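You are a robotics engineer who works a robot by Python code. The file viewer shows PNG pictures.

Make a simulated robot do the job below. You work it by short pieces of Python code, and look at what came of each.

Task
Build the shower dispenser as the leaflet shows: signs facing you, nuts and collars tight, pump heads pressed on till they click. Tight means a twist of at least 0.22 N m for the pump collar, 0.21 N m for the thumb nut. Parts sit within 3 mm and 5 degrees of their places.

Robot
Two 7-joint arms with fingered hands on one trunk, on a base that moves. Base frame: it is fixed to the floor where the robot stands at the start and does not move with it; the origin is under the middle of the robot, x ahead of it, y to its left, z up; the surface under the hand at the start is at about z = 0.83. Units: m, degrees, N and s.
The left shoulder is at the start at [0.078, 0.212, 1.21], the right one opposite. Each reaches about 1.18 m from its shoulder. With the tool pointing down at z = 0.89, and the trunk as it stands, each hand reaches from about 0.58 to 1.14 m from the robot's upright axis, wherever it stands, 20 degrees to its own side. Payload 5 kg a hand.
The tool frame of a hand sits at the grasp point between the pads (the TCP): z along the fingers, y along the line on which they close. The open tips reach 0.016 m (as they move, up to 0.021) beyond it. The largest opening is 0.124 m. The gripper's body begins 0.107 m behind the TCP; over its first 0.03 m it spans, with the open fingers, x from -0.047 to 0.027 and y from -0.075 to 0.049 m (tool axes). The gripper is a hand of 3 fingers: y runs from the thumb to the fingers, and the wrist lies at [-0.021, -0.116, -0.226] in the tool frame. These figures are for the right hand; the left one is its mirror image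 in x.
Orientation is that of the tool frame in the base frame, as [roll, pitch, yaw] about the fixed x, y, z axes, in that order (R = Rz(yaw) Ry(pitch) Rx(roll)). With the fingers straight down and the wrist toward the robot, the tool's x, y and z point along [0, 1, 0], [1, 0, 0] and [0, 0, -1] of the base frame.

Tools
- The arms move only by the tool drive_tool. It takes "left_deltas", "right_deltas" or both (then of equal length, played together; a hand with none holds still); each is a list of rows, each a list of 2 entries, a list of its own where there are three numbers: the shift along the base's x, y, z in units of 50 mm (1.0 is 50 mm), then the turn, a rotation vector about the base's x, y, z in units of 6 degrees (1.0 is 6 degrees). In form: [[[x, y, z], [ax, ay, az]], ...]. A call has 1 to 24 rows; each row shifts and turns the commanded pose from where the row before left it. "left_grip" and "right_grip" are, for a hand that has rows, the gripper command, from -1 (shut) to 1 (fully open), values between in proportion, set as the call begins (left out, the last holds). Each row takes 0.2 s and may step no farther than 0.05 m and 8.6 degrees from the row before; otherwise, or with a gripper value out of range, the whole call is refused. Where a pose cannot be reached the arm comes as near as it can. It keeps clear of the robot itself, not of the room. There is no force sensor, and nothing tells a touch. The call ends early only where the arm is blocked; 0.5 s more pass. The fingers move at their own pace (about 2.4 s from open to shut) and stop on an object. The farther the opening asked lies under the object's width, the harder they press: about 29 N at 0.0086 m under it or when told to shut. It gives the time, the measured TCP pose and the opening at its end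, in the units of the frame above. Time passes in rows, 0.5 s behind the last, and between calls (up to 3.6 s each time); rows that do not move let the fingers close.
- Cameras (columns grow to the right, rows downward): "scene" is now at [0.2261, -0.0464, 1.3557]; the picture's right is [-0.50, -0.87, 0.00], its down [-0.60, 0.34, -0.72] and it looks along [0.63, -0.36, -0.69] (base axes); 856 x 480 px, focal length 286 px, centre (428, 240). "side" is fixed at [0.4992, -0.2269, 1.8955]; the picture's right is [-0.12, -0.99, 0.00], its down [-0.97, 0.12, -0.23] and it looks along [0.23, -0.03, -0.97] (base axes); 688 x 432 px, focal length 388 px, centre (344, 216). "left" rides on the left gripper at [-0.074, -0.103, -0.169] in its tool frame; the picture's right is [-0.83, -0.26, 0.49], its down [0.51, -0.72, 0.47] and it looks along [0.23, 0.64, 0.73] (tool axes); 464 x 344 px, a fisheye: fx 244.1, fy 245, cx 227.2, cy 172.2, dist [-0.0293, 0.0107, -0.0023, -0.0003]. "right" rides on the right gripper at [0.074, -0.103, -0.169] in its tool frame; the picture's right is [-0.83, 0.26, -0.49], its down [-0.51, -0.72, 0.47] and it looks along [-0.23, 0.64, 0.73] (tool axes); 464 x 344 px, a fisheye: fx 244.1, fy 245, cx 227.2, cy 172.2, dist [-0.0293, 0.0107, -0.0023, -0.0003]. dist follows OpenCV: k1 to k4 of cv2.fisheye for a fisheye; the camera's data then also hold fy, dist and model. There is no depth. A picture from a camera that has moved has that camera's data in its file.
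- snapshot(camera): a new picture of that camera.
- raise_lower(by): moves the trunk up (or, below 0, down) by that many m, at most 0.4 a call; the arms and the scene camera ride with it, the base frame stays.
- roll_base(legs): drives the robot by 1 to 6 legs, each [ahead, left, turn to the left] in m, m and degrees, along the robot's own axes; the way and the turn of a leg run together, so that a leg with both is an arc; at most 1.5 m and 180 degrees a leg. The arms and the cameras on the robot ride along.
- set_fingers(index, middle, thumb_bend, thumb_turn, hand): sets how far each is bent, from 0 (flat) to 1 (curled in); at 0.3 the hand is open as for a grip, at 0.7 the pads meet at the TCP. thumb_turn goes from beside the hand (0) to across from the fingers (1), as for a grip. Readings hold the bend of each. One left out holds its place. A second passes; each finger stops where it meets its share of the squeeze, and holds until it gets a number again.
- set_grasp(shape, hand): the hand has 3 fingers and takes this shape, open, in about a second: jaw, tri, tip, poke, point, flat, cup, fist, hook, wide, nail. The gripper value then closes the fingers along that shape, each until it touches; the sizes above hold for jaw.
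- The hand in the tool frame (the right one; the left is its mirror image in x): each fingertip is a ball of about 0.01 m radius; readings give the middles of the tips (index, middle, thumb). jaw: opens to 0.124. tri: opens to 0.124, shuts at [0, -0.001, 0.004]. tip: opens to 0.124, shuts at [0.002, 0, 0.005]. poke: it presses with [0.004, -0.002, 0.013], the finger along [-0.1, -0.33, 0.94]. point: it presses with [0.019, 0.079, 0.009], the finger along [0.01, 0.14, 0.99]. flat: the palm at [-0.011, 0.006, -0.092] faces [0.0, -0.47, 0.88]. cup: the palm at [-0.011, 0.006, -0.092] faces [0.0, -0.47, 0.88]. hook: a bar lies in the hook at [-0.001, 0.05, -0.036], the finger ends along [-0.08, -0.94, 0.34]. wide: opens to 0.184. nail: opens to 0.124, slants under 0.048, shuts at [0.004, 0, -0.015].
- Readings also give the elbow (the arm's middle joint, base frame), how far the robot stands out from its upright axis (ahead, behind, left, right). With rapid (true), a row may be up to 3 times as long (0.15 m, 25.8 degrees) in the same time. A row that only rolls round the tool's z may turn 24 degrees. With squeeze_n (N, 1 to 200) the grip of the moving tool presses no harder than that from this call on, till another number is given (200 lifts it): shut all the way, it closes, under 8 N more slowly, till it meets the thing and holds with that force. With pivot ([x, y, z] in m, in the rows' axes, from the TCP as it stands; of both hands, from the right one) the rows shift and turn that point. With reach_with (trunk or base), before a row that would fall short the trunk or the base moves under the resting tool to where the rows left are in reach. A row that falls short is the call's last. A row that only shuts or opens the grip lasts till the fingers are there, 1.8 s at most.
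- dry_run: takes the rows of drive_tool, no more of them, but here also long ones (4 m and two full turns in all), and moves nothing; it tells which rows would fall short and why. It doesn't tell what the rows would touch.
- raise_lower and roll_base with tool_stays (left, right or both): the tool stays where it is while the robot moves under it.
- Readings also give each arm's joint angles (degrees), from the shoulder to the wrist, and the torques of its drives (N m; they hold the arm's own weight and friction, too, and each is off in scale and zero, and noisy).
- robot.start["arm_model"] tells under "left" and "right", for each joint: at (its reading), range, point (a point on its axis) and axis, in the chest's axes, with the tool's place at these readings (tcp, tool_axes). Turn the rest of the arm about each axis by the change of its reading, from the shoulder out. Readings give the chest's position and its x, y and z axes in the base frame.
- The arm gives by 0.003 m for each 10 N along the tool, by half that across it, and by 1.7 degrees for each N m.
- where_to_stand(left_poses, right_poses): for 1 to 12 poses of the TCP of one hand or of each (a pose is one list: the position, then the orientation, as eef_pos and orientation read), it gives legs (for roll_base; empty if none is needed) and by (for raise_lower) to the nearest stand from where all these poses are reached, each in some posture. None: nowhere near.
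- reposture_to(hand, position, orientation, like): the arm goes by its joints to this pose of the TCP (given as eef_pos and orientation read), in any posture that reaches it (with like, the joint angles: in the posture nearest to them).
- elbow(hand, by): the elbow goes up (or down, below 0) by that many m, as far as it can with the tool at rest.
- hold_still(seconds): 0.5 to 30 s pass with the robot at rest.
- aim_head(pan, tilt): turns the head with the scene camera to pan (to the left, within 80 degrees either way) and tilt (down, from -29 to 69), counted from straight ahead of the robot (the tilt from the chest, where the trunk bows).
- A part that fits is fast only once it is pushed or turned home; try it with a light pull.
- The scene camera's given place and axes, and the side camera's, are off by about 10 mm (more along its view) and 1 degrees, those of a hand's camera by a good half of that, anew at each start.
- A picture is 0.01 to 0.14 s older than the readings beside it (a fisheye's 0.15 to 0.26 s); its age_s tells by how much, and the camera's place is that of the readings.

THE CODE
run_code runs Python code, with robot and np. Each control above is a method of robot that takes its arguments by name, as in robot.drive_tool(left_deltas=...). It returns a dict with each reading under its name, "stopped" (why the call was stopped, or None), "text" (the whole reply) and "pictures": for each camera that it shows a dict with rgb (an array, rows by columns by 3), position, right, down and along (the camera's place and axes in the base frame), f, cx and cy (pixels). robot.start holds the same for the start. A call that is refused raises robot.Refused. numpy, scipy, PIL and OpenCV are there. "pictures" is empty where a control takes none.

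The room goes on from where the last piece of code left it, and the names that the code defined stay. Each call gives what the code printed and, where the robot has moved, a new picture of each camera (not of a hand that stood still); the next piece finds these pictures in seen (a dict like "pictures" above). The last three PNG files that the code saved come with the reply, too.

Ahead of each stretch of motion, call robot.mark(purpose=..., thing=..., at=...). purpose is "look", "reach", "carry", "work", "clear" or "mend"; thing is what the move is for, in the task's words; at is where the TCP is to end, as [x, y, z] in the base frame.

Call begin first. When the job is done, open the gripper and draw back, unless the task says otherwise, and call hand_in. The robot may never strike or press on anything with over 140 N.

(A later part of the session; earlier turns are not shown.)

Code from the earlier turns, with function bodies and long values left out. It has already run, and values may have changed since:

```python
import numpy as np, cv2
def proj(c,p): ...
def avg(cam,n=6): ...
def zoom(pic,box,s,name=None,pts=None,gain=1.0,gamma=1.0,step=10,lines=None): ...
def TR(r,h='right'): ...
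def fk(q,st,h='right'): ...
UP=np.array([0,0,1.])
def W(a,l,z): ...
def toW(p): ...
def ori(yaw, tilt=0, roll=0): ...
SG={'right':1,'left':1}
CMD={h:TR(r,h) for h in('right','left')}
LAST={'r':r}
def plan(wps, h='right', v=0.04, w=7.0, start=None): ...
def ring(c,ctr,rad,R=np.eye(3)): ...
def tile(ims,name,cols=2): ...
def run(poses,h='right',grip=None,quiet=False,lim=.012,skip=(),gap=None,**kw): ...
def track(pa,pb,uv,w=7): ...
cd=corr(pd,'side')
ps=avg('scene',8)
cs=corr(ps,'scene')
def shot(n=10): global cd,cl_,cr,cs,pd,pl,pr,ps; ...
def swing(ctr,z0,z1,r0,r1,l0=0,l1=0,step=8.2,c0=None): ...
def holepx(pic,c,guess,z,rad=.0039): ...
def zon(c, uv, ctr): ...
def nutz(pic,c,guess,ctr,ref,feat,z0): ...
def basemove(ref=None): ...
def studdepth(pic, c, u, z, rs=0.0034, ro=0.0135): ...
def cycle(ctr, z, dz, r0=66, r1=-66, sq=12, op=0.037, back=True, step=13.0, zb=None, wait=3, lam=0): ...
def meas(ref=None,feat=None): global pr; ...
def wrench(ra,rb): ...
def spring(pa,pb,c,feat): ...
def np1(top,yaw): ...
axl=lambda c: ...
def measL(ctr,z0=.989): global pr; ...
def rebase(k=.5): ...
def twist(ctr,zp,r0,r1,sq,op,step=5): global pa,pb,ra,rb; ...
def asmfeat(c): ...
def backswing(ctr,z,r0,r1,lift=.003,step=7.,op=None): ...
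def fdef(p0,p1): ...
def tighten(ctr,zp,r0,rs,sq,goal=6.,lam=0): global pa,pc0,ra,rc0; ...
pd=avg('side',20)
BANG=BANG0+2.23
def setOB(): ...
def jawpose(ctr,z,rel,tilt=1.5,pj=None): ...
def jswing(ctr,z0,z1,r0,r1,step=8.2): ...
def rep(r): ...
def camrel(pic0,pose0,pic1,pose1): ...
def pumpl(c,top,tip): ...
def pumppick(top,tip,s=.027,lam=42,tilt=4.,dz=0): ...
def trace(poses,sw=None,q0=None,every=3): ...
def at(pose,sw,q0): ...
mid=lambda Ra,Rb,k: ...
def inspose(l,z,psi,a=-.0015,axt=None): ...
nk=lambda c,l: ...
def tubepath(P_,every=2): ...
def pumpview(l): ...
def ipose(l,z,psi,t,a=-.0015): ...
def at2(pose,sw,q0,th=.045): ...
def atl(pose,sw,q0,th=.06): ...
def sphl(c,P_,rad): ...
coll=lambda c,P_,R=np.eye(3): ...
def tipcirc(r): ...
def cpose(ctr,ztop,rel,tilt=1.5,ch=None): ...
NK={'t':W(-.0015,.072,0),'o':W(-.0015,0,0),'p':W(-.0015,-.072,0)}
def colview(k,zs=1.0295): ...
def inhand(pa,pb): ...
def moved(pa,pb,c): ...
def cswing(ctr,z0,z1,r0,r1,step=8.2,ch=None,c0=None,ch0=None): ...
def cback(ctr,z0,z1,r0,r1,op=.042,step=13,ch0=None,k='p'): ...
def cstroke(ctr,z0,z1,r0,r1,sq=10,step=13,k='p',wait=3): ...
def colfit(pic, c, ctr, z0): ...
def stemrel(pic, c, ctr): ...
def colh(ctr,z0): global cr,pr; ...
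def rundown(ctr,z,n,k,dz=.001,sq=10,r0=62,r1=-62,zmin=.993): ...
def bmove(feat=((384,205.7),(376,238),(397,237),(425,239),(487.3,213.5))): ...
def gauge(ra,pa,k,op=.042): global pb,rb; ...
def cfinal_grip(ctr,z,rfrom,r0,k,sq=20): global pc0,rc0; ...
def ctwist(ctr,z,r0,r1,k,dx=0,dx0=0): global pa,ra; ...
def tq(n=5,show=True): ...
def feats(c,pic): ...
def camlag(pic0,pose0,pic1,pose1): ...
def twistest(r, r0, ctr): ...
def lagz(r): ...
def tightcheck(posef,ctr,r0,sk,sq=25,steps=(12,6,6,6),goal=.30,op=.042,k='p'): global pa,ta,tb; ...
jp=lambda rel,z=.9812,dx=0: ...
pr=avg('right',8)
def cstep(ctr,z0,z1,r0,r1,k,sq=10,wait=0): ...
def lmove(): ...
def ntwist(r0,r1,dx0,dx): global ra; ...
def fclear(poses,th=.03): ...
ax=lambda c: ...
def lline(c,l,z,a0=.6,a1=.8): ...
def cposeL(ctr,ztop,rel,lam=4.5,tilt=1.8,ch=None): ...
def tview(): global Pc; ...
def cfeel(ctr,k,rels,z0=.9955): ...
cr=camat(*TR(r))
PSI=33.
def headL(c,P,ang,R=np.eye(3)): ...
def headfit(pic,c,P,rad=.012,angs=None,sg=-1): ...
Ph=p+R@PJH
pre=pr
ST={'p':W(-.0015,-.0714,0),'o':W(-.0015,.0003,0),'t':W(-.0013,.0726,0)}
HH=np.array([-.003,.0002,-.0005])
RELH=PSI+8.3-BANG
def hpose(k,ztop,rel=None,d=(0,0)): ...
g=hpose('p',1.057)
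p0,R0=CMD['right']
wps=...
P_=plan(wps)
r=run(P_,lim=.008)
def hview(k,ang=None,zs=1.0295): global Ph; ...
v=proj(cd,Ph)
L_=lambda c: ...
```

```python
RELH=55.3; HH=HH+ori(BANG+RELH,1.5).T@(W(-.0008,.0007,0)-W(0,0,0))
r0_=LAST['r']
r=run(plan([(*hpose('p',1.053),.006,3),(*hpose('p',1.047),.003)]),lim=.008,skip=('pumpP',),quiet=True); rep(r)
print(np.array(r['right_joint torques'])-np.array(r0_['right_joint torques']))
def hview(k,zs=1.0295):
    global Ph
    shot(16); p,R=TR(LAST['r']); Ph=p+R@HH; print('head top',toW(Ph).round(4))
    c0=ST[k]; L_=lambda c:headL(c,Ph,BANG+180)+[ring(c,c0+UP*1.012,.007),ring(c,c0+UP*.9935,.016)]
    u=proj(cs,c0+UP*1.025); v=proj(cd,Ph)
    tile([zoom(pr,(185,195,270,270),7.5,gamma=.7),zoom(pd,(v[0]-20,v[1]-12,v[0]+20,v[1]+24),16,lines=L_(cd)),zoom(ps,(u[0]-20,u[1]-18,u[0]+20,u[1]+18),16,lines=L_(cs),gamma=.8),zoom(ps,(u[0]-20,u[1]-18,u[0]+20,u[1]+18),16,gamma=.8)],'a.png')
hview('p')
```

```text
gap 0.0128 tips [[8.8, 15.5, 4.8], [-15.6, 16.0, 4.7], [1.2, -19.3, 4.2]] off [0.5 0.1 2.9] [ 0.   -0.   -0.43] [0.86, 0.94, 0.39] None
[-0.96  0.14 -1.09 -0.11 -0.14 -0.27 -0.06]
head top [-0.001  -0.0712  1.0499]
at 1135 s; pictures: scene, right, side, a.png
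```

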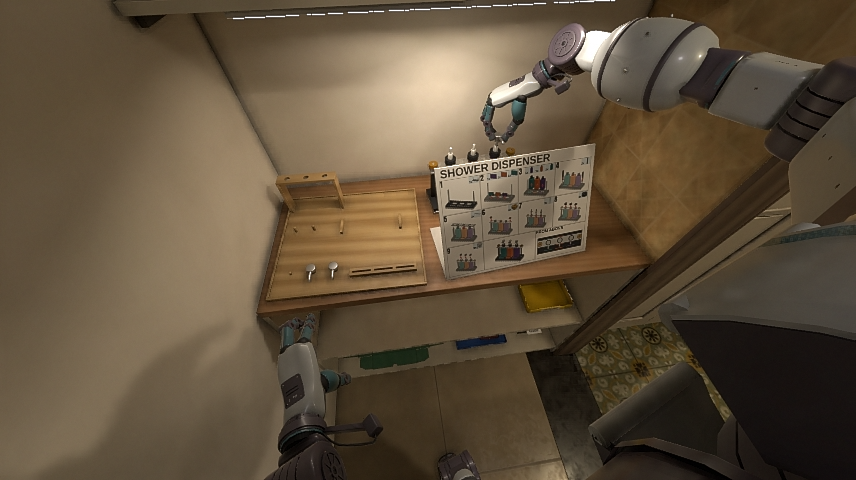

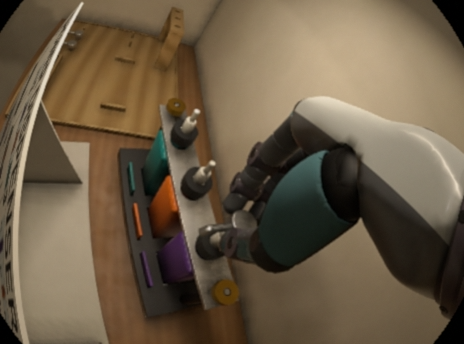

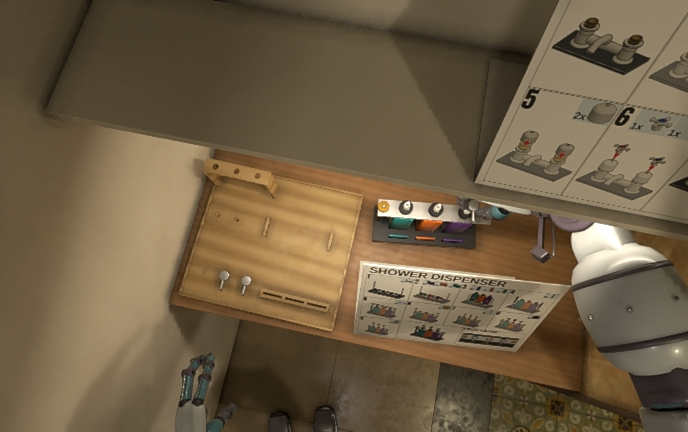

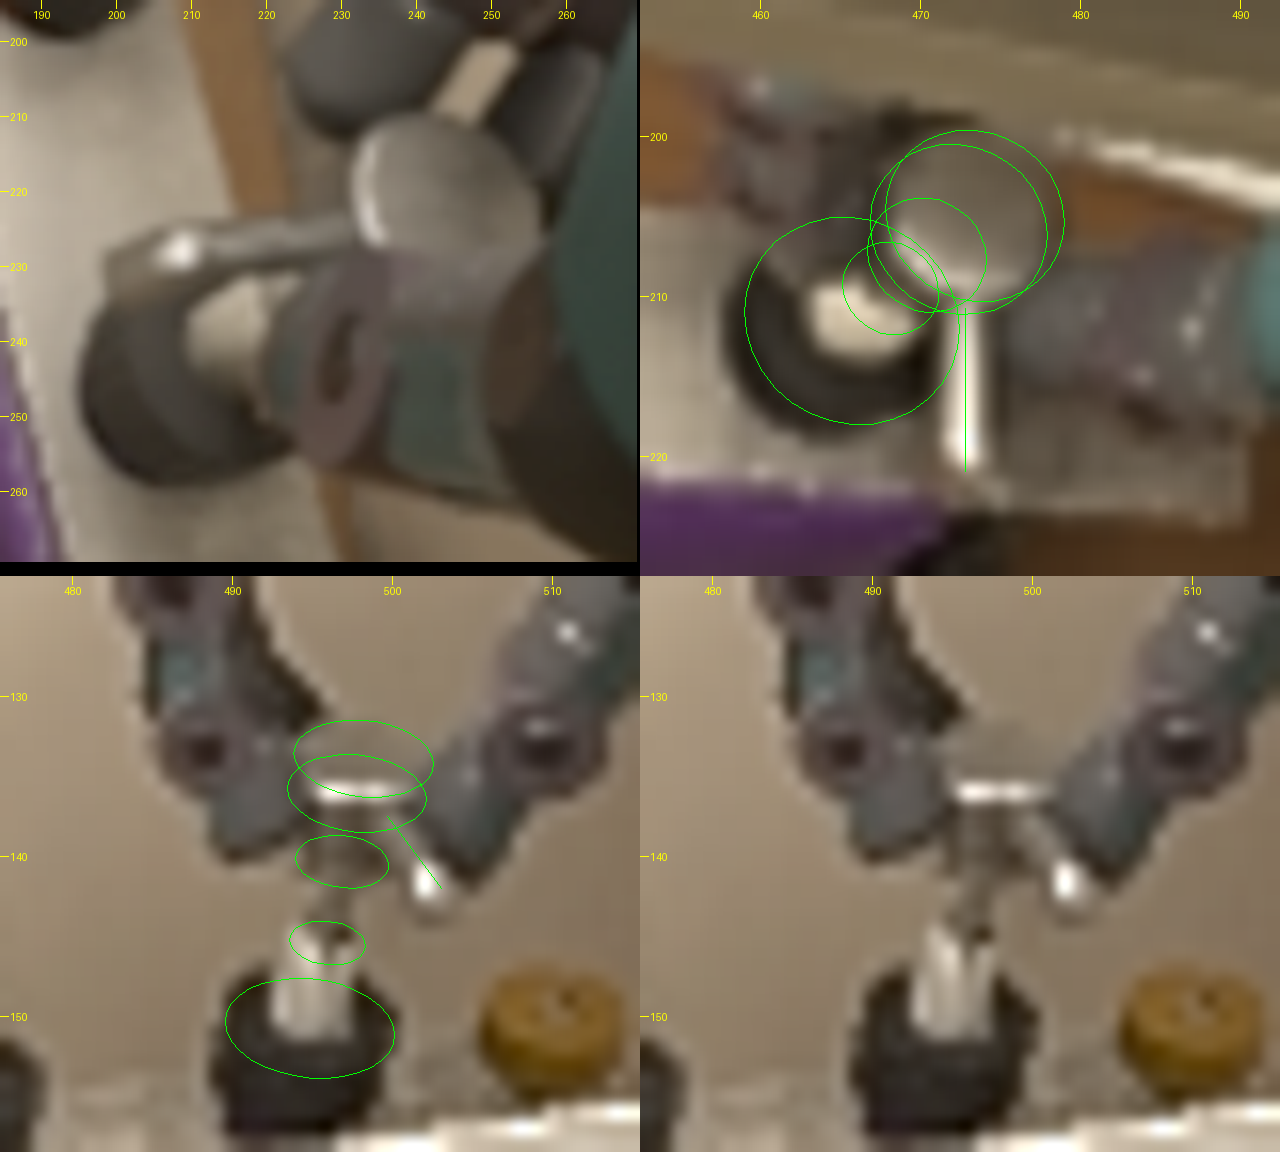

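```python
def hpress(k,z,d=(0,0),step=.002):
    r=run(plan([(*hpose(k,z,d=d),step)]),lim=.008,skip=('pump'+k.upper(),),quiet=True); p,R=TR(r)
    print('cmd %.4f head top'%z,toW(p+R@HH).round(4),'give %.1f'%((p[2]-CMD['right'][0][2])*1000),'tips z',(np.array(r['right_fingertips'])[:,2]*1000).round(1),'gap',r['right_finger_gap'],'dtau',(np.array(r['right_joint torques'])-np.array(r0_['right_joint torques'])).round(1)); return r
r=hpress('p',1.044)
hview('p')
```

```text
cmd 1.0440 head top [-0.0001 -0.0715  1.0466] give 2.6 tips z [5.6 5.3 4.2] gap 0.0131 dtau [-3.  -0.7 -1.3 -0.4 -0.2 -0.3 -0.3]
head top [-0.0001 -0.0715  1.0466]
at 1136 s; pictures: scene, side, a.png
```

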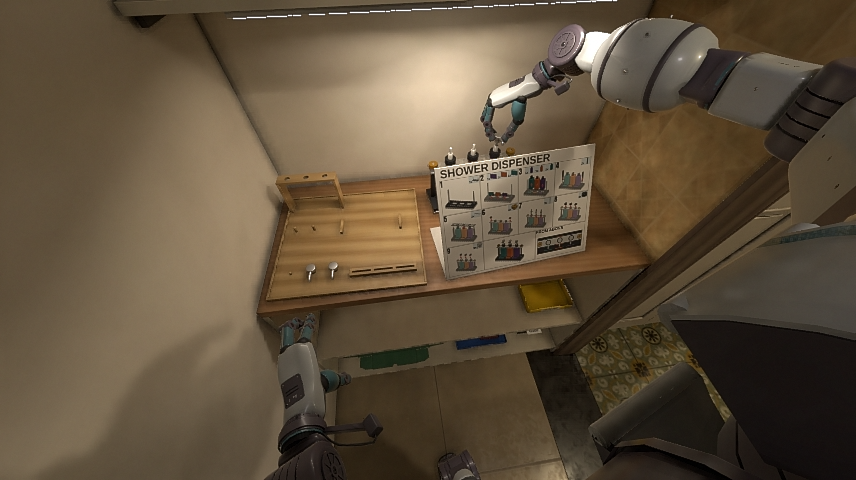

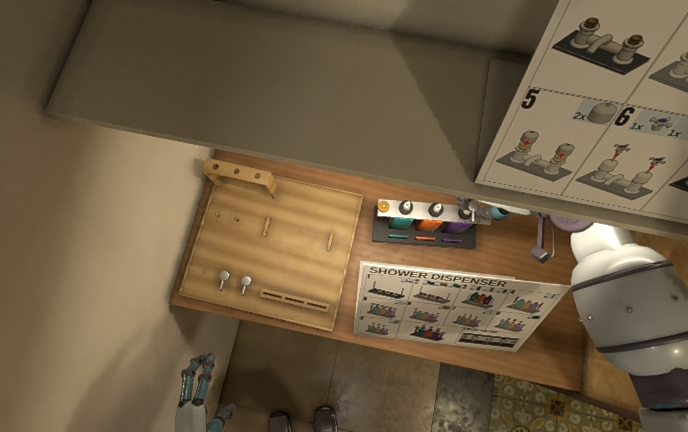

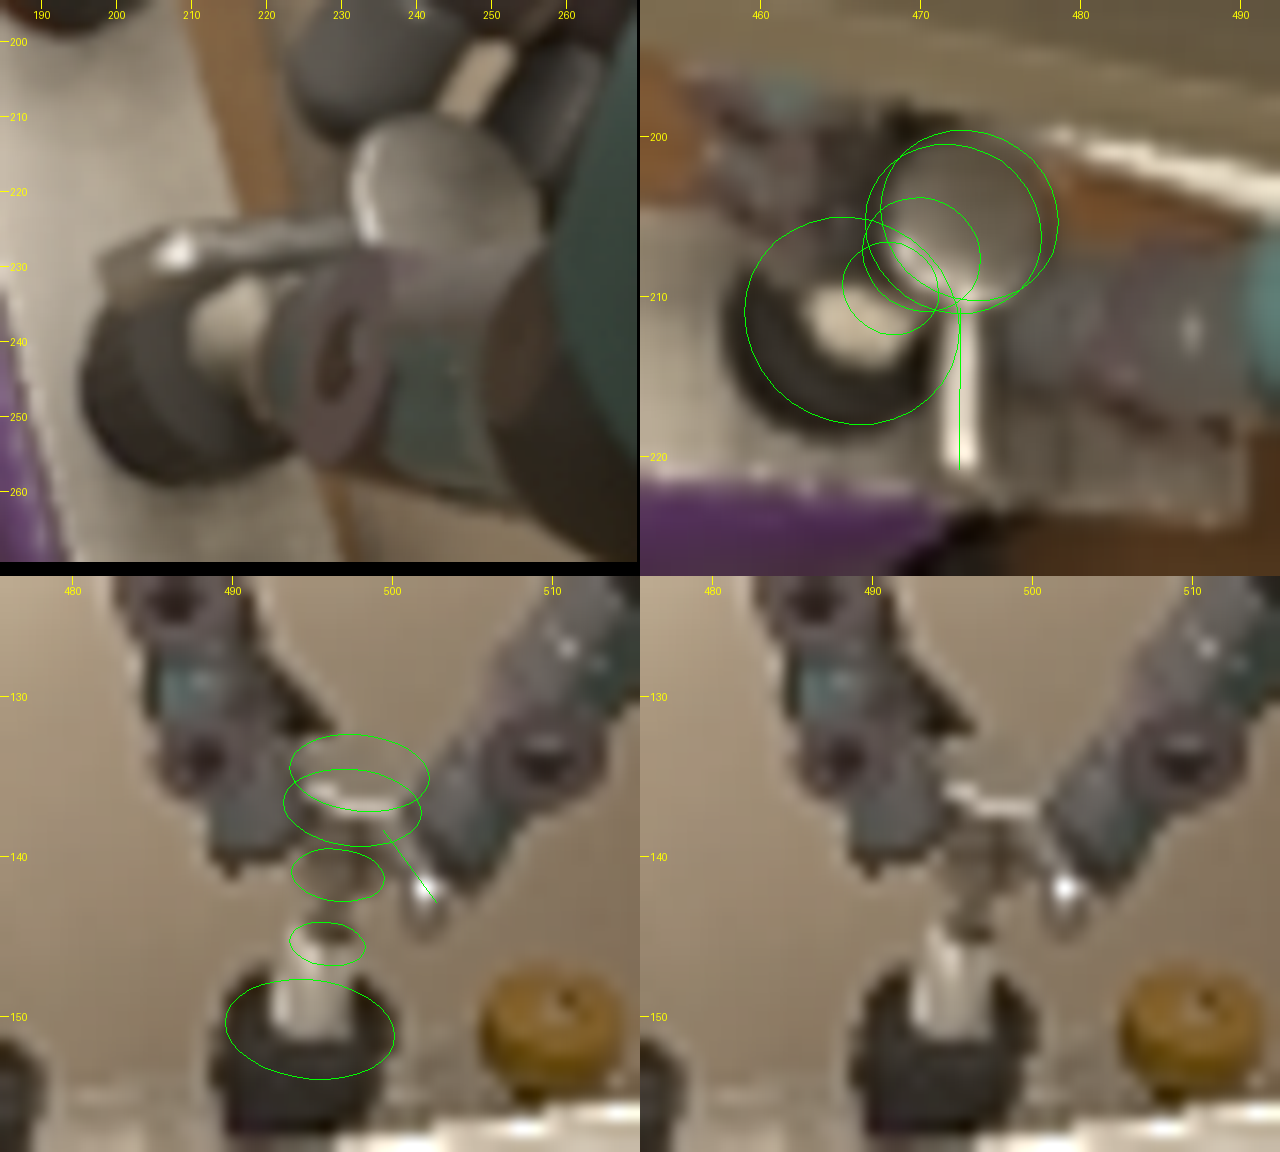

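```python
r=hpress('p',1.040)
pA=avg('right',12)
r=hpress('p',1.036)
hview('p')
```

```text
cmd 1.0400 head top [-0.0006 -0.0718  1.045 ] give 5.0 tips z [5.6 5.3 4.2] gap 0.0132 dtau [-4.9  0.5 -3.6 -0.5 -0.5 -0.4 -0.2]
cmd 1.0360 head top [ 0.0002 -0.0718  1.0406] give 4.6 tips z [5.6 5.3 4.2] gap 0.0133 dtau [-5.1  0.1 -4.  -1.  -0.5 -0.4 -0.3]
head top [ 0.0002 -0.0718  1.0406]
at 1138 s; pictures: scene, right, side, a.png
```

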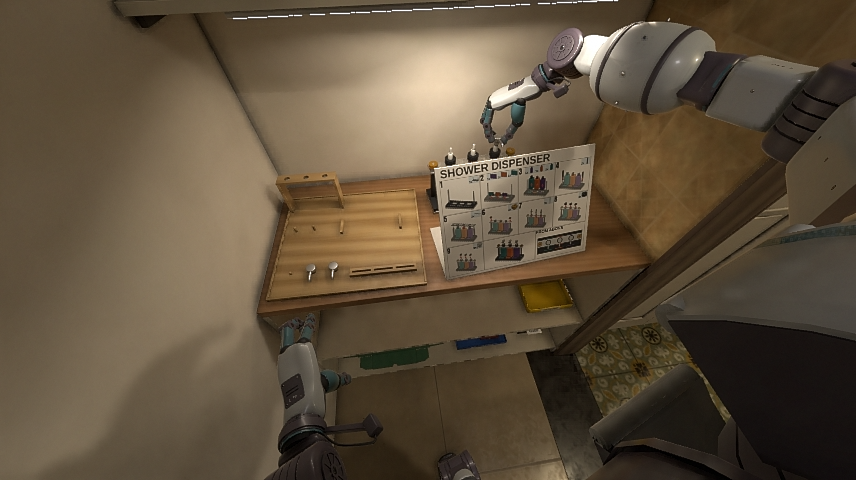

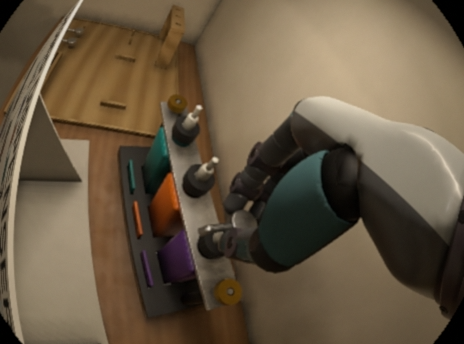

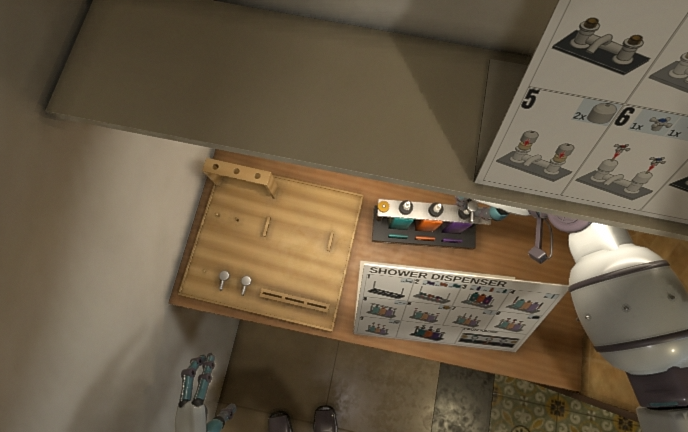

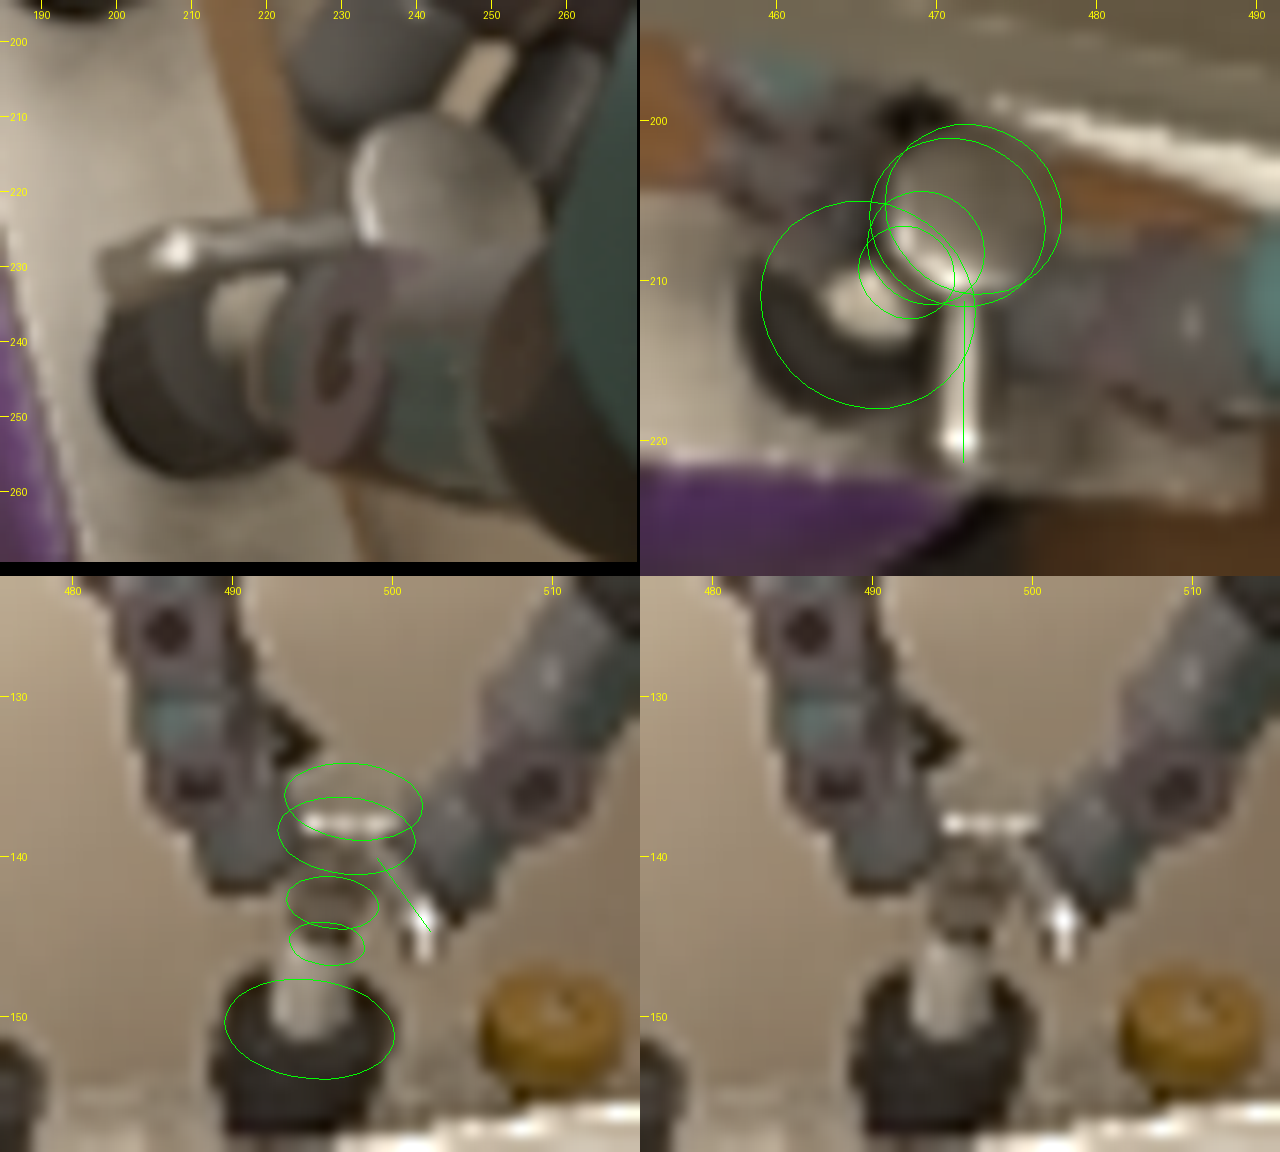

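```python
r=hpress('p',1.032)
r=hpress('p',1.029)
hview('p')
```

```text
cmd 1.0320 head top [-0.0001 -0.0709  1.0407] give 8.7 tips z [5.6 5.3 4.2] gap 0.0134 dtau [-8.9 -0.5 -4.8  0.6 -0.8 -0.8 -0.3]
cmd 1.0290 head top [-0.0001 -0.0708  1.0403] give 11.3 tips z [5.6 5.3 4.2] gap 0.0138 dtau [-9.9 -2.3 -6.  -0.4 -1.  -1.  -0.3]
head top [-0.0001 -0.0708  1.0403]
at 1140 s; pictures: scene, side, a.png
```

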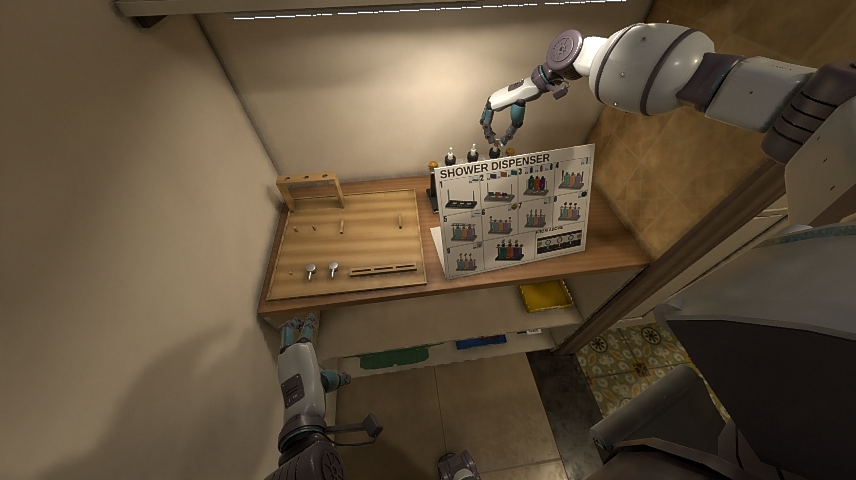

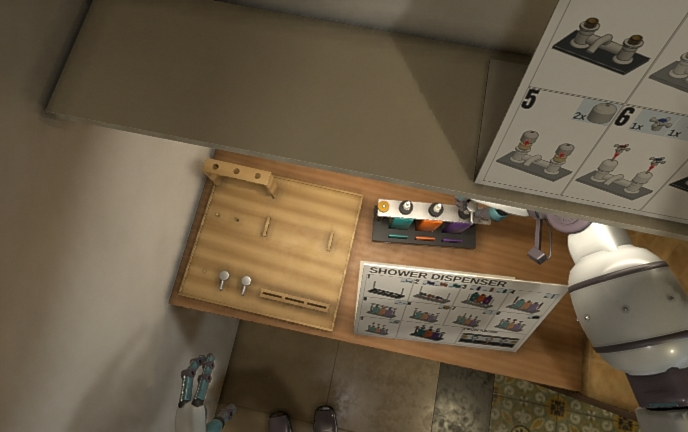

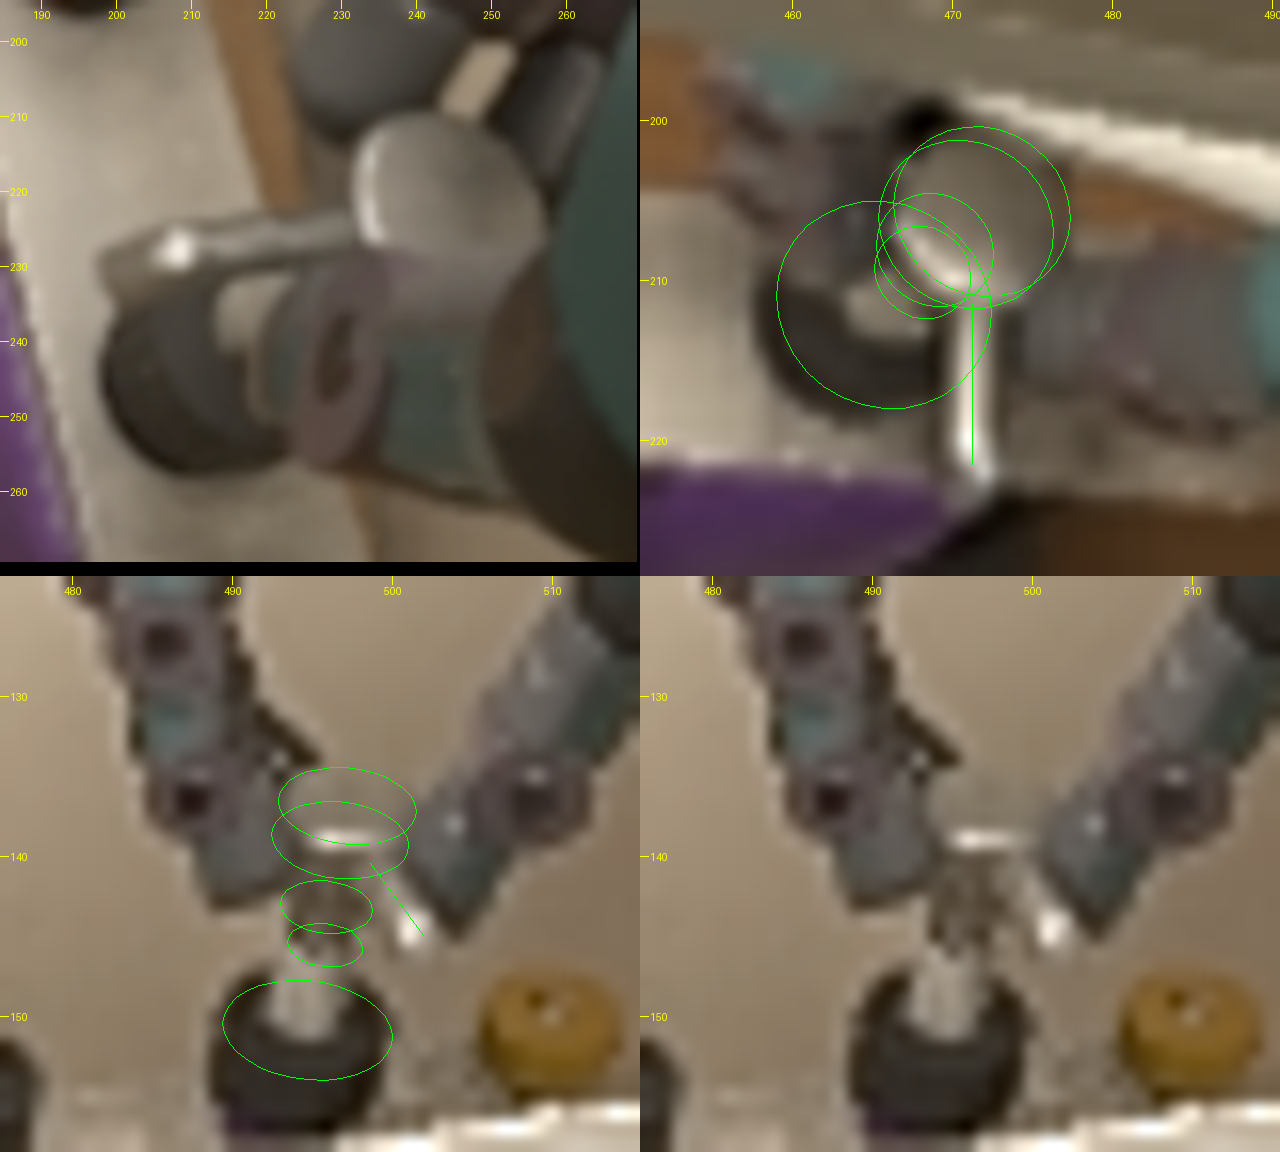

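```python
def force(r,r0):
    q=np.array(r['right_joint angles'],float); p,R,P,A=fk(q,r); J=np.r_[np.cross(A,p-P).T,A.T]*SG['right']
    dt=np.array(r['right_joint torques'])-np.array(r0['right_joint torques']); sg=np.array([1.,1.5,1,1,.15,.15,.08])
    M=np.r_[J.T/sg[:,None],np.diag([.1,.1,.01,1/.1,1/.1,1/.1])]; x=np.linalg.lstsq(M,np.r_[dt/sg,np.zeros(6)],rcond=None)[0]
    return x.round(2),J[2].round(3)
print(force(r,r0_)); print(r['chest position'],r0_['chest position'],r['chest axes'][2],r0_['chest axes'][2]); print(r['right_joint angles'],r0_['right_joint angles'])
print(fk(np.array(r['right_joint angles'],float),r)[0]-TR(r)[0],fk(np.array(r0_['right_joint angles'],float),r0_)[0]-TR(r0_)[0])
print(r['text'][-1500:])
```

```text
(array([ -0.08,   0.7 , -13.14,  -0.02,  -0.03,   0.07]), array([0.69 , 0.095, 0.555, 0.038, 0.09 , 0.068, 0.013]))
[-0.0099, 0.0012, 1.3742] [-0.0078, 0.0001, 1.3737] [0.1537, 0.0008, 0.9881] [0.1558, 0.0, 0.9878]
[82.6, 71.9, -81.9, 77.5, 115.2, -52.9, -49.4] [84.9, 73.0, -82.7, 79.5, 113.4, -53.1, -45.0]
[-0.0005 -0.0002 -0.0021] [ 0.0001 -0.0002 -0.0007]
clock: 1139.5
left_eef_pos: [0.3773, 0.0746, 0.9149]
left_orientation: [150.9, 17.1, 94.8]
left_finger_gap: 0.1236
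left_shape: jaw
left_bend: [0.3, 0.3, 0.3, 0.97]
left_fingertips: [[-0.0098, 0.0721, 0.0036], [0.0147, 0.0719, 0.0052], [-0.0001, -0.0718, 0.002]]
left_joint angles: [-34.1, -14.5, -9.6, 141.3, -3.4, -32.5, 3.6]
left_joint torques: [-5.66, -4.48, -5.75, 18.96, 0.57, 2.33, -0.19]
left_elbow: [-0.2789, 0.0843, 1.0049]
right_eef_pos: [0.7002, -0.5493, 1.0398]
right_orientation: [178.2, 0.3, 133.3]
right_finger_gap: 0.0138
right_shape: jaw
right_bend: [0.67, 0.66, 0.65, 1.0]
right_fingertips: [[0.0093, 0.0151, 0.0056], [-0.0143, 0.0158, 0.0053], [0.0012, -0.0193, 0.0042]]
right_joint angles: [82.6, 71.9, -81.9, 77.5, 115.2, -52.9, -49.4]
right_joint torques: [20.69, 10.08, 7.3, -0.34, -0.04, 0.24, 0.18]
right_elbow: [0.1874, -0.6565, 1.324]
right joints allow a turn about the tool's z of: [200.0, -130.0]
trunk travel left (down, up): [-0.555, 0.008]
robot x, y, heading: [-0.0019, 0.0003, -0.1]
stands out: [0.766, 0.356, 0.293, 0.77]
chest position: [-0.0099, 0.0012, 1.3742]
chest axes: [[0.9881, -0.0001, -0.1537], [0.0, 1.0, -0.0008], [0.1537, 0.0008, 0.9881]]
head pan, tilt: [-27.1, 52.1]
at 1140 s; pictures: none, as the robot has not moved
```

```python
pB=avg('right',12)
def hslip(pa_,pb_): return [np.round(track(pa_,pb_,uv,5)[0]-uv,1).tolist() for uv in ((208,228),(236,214))],[np.round(track(pa_,pb_,uv,7)[0]-uv,1).tolist() for uv in ((201,252),(229,291))]
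for z in (1.025,1.021,1.017):
    r=hpress('p',z); pC=avg('right',10); print('   F',force(r,r0_)[0][:3],hslip(pB,pC))
    if abs(hslip(pB,pC)[0][0][0])>1.2: break
hview('p')
```

```text
cmd 1.0250 head top [-0.0004 -0.0702  1.0392] give 14.2 tips z [5.6 5.  4.2] gap 0.0138 dtau [-15.   -4.4 -10.2  -0.7  -1.6  -1.2  -0.3]
   F [  1.33   1.38 -21.22] ([[0.4, -0.5], [0.5, -0.2]], [[0.7, -0.0], [0.5, -0.2]])
cmd 1.0210 head top [-0.0005 -0.0701  1.0387] give 17.7 tips z [3.6 5.  4.2] gap 0.0139 dtau [-19.5  -5.5 -12.1  -0.8  -2.1  -1.3  -0.4]
   F [  2.67   1.78 -27.23] ([[0.7, -0.6], [0.6, -0.3]], [[0.5, -0.1], [0.7, 0.1]])
cmd 1.0170 head top [ 0.     -0.0705  1.0376] give 20.6 tips z [3.6 4.5 4.2] gap 0.0145 dtau [-22.4  -5.  -14.9  -1.   -2.3  -1.5  -0.5]
   F [  3.02   2.09 -31.34] ([[0.7, -0.5], [0.8, -0.3]], [[0.8, 0.3], [1.0, 0.5]])
head top [ 0.     -0.0705  1.0376]
at 1143 s; pictures: scene, side, a.png
```

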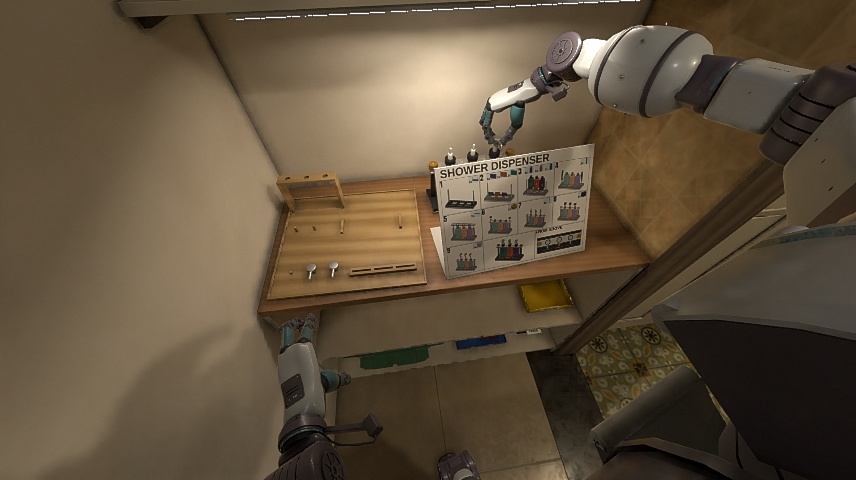

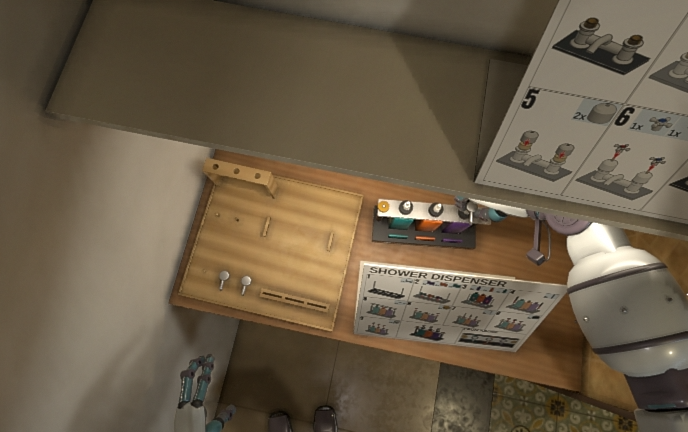

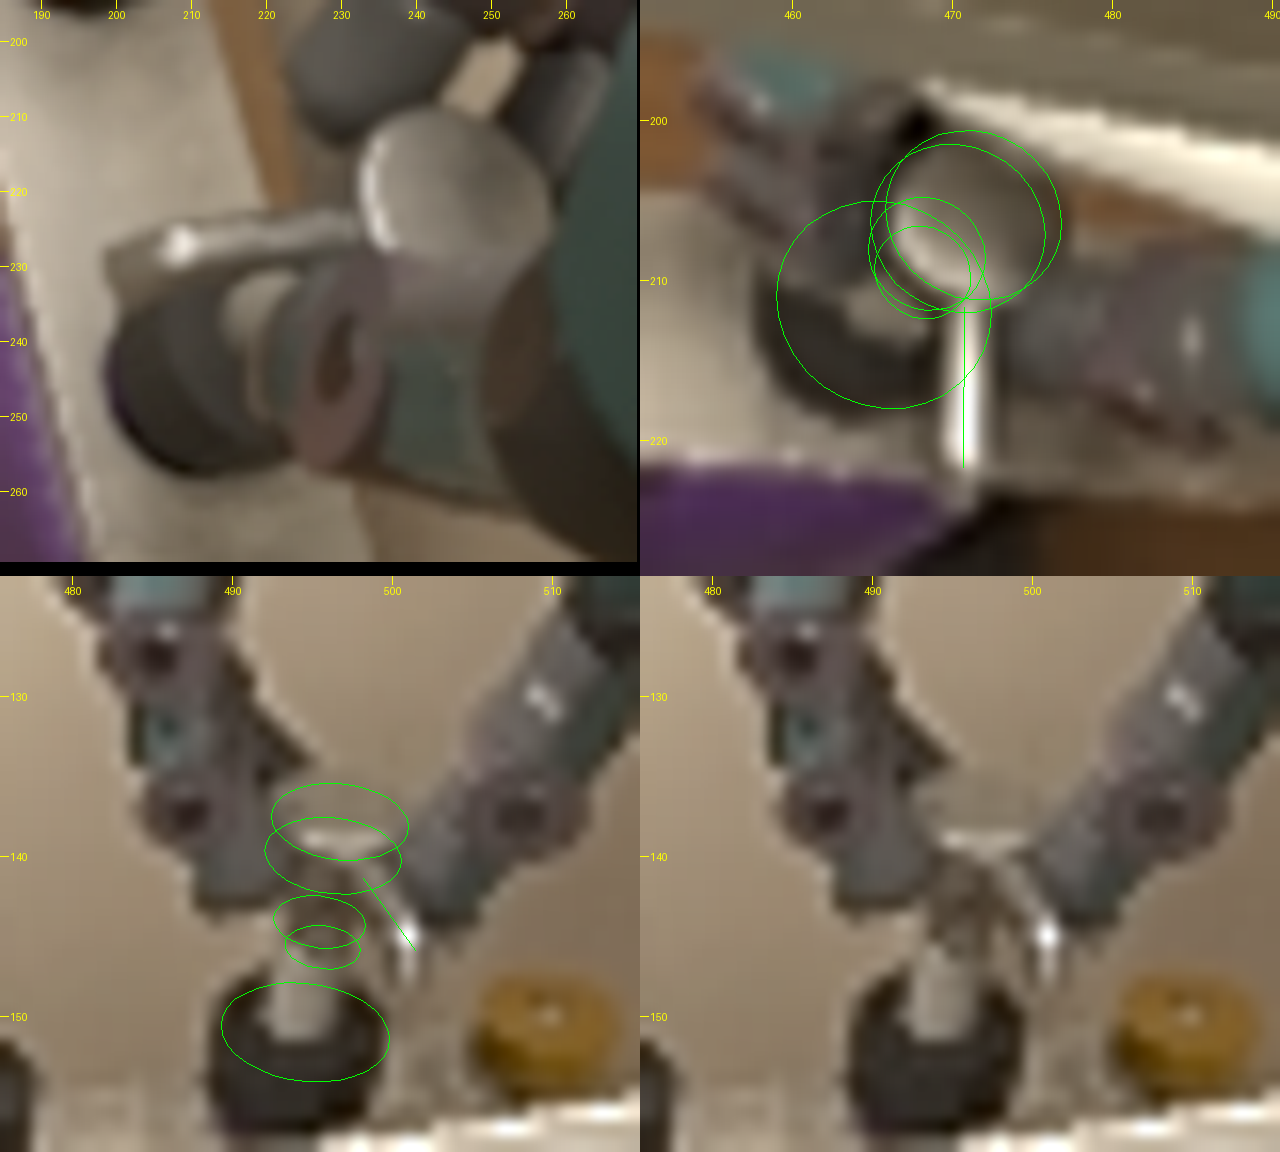

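```python
r=hpress('p',1.040,step=.008); pC=avg('right',10); print('   F',force(r,r0_)[0][:3],hslip(pB,pC))
r=hpress('p',1.045,step=.003); pC=avg('right',10); print('   F',force(r,r0_)[0][:3],hslip(pB,pC),bmove())
hview('p')
```

```text
cmd 1.0400 head top [-0.0017 -0.0715  1.0411] give 1.1 tips z [4.8 4.7 4.2] gap 0.0123 dtau [ 2.8 -0.1  1.9 -0.9  0.5  0.2 -0. ]
   F [-0.23  0.17  4.1 ] ([[0.5, -0.5], [0.2, 0.0]], [[-1.1, 0.1], [-1.5, 0.1]])
cmd 1.0450 head top [-0.0001 -0.0718  1.0452] give 0.2 tips z [4.6 6.5 4.2] gap 0.0121 dtau [ 4.9  0.8  3.8 -0.5  0.7  0.3  0. ]
   F [-0.72 -0.12  7.46] ([[0.4, -0.6], [-0.1, 0.2]], [[-2.3, 0.4], [-2.8, 0.2]]) [[-0.02, 0.01], None, [0.0, -0.01], [0.19, 0.04], None]
head top [-0.0001 -0.0718  1.0452]
at 1145 s; pictures: scene, right, left, side, a.png
```

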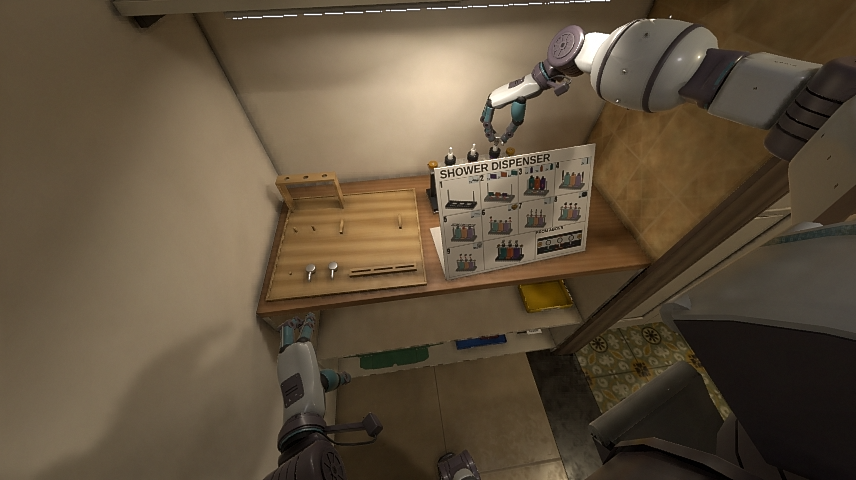

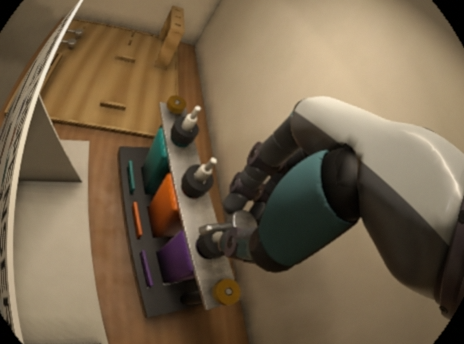

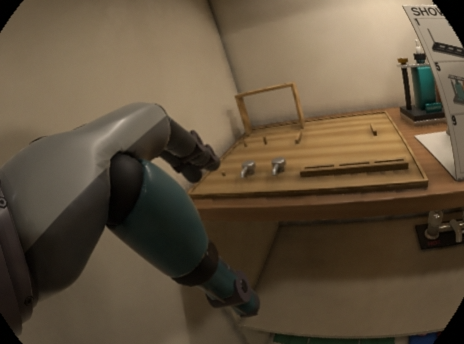

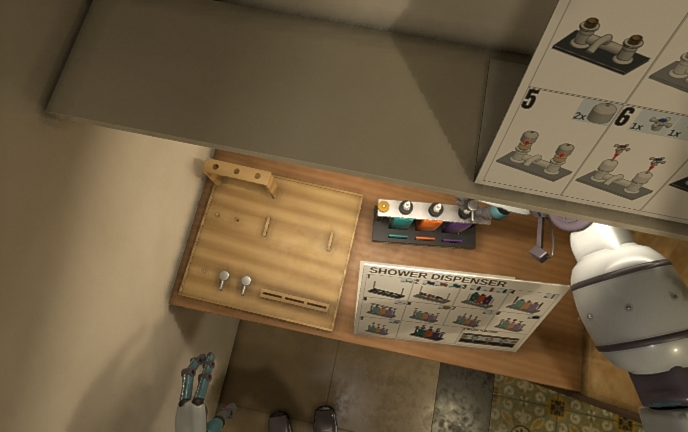

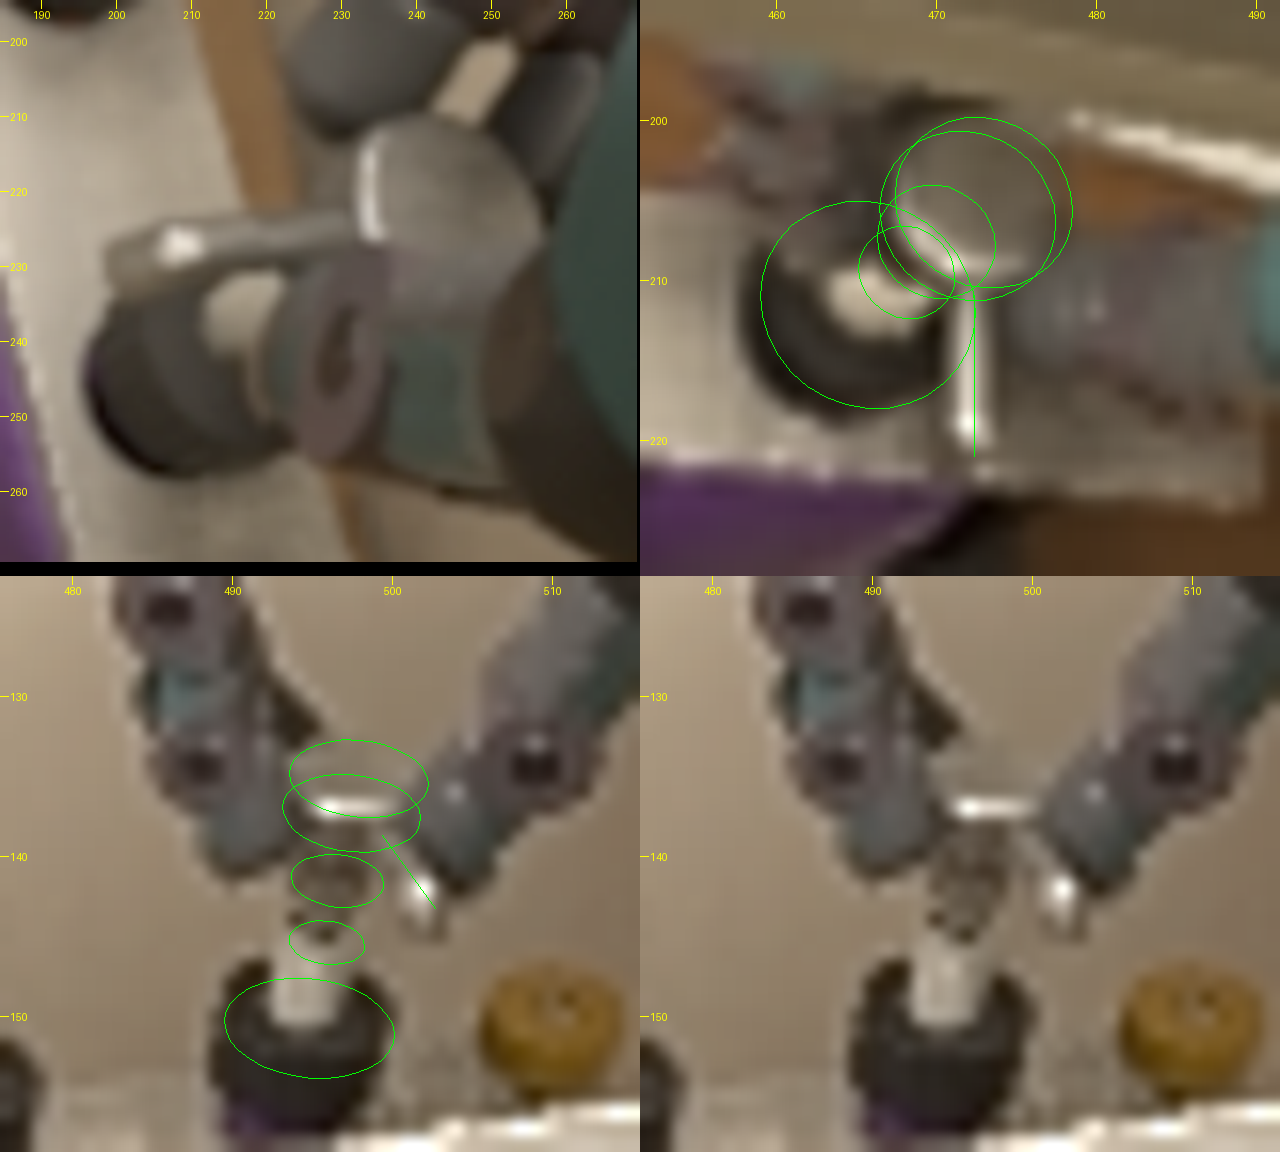

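```python
pD=avg('right',12)
r=hpress('p',1.051,step=.003); pC=avg('right',10); print('   F',force(r,r0_)[0][:3],hslip(pD,pC),bmove())
hview('p')
```

```text
cmd 1.0510 head top [-0.0008 -0.0711  1.0507] give -0.3 tips z [5.8 4.7 4.2] gap 0.0129 dtau [-0.2  0.2 -0.   0.1  0.  -0.2 -0.2]
   F [-0.87 -0.06  0.15] ([[0.0, 0.0], [0.1, -0.1]], [[-2.4, 2.2], [-3.5, 1.4]]) [[0.02, 0.02], None, [0.0, -0.02], [-0.17, 0.03], None]
head top [-0.0008 -0.0711  1.0507]
at 1146 s; pictures: scene, right, side, a.png
```

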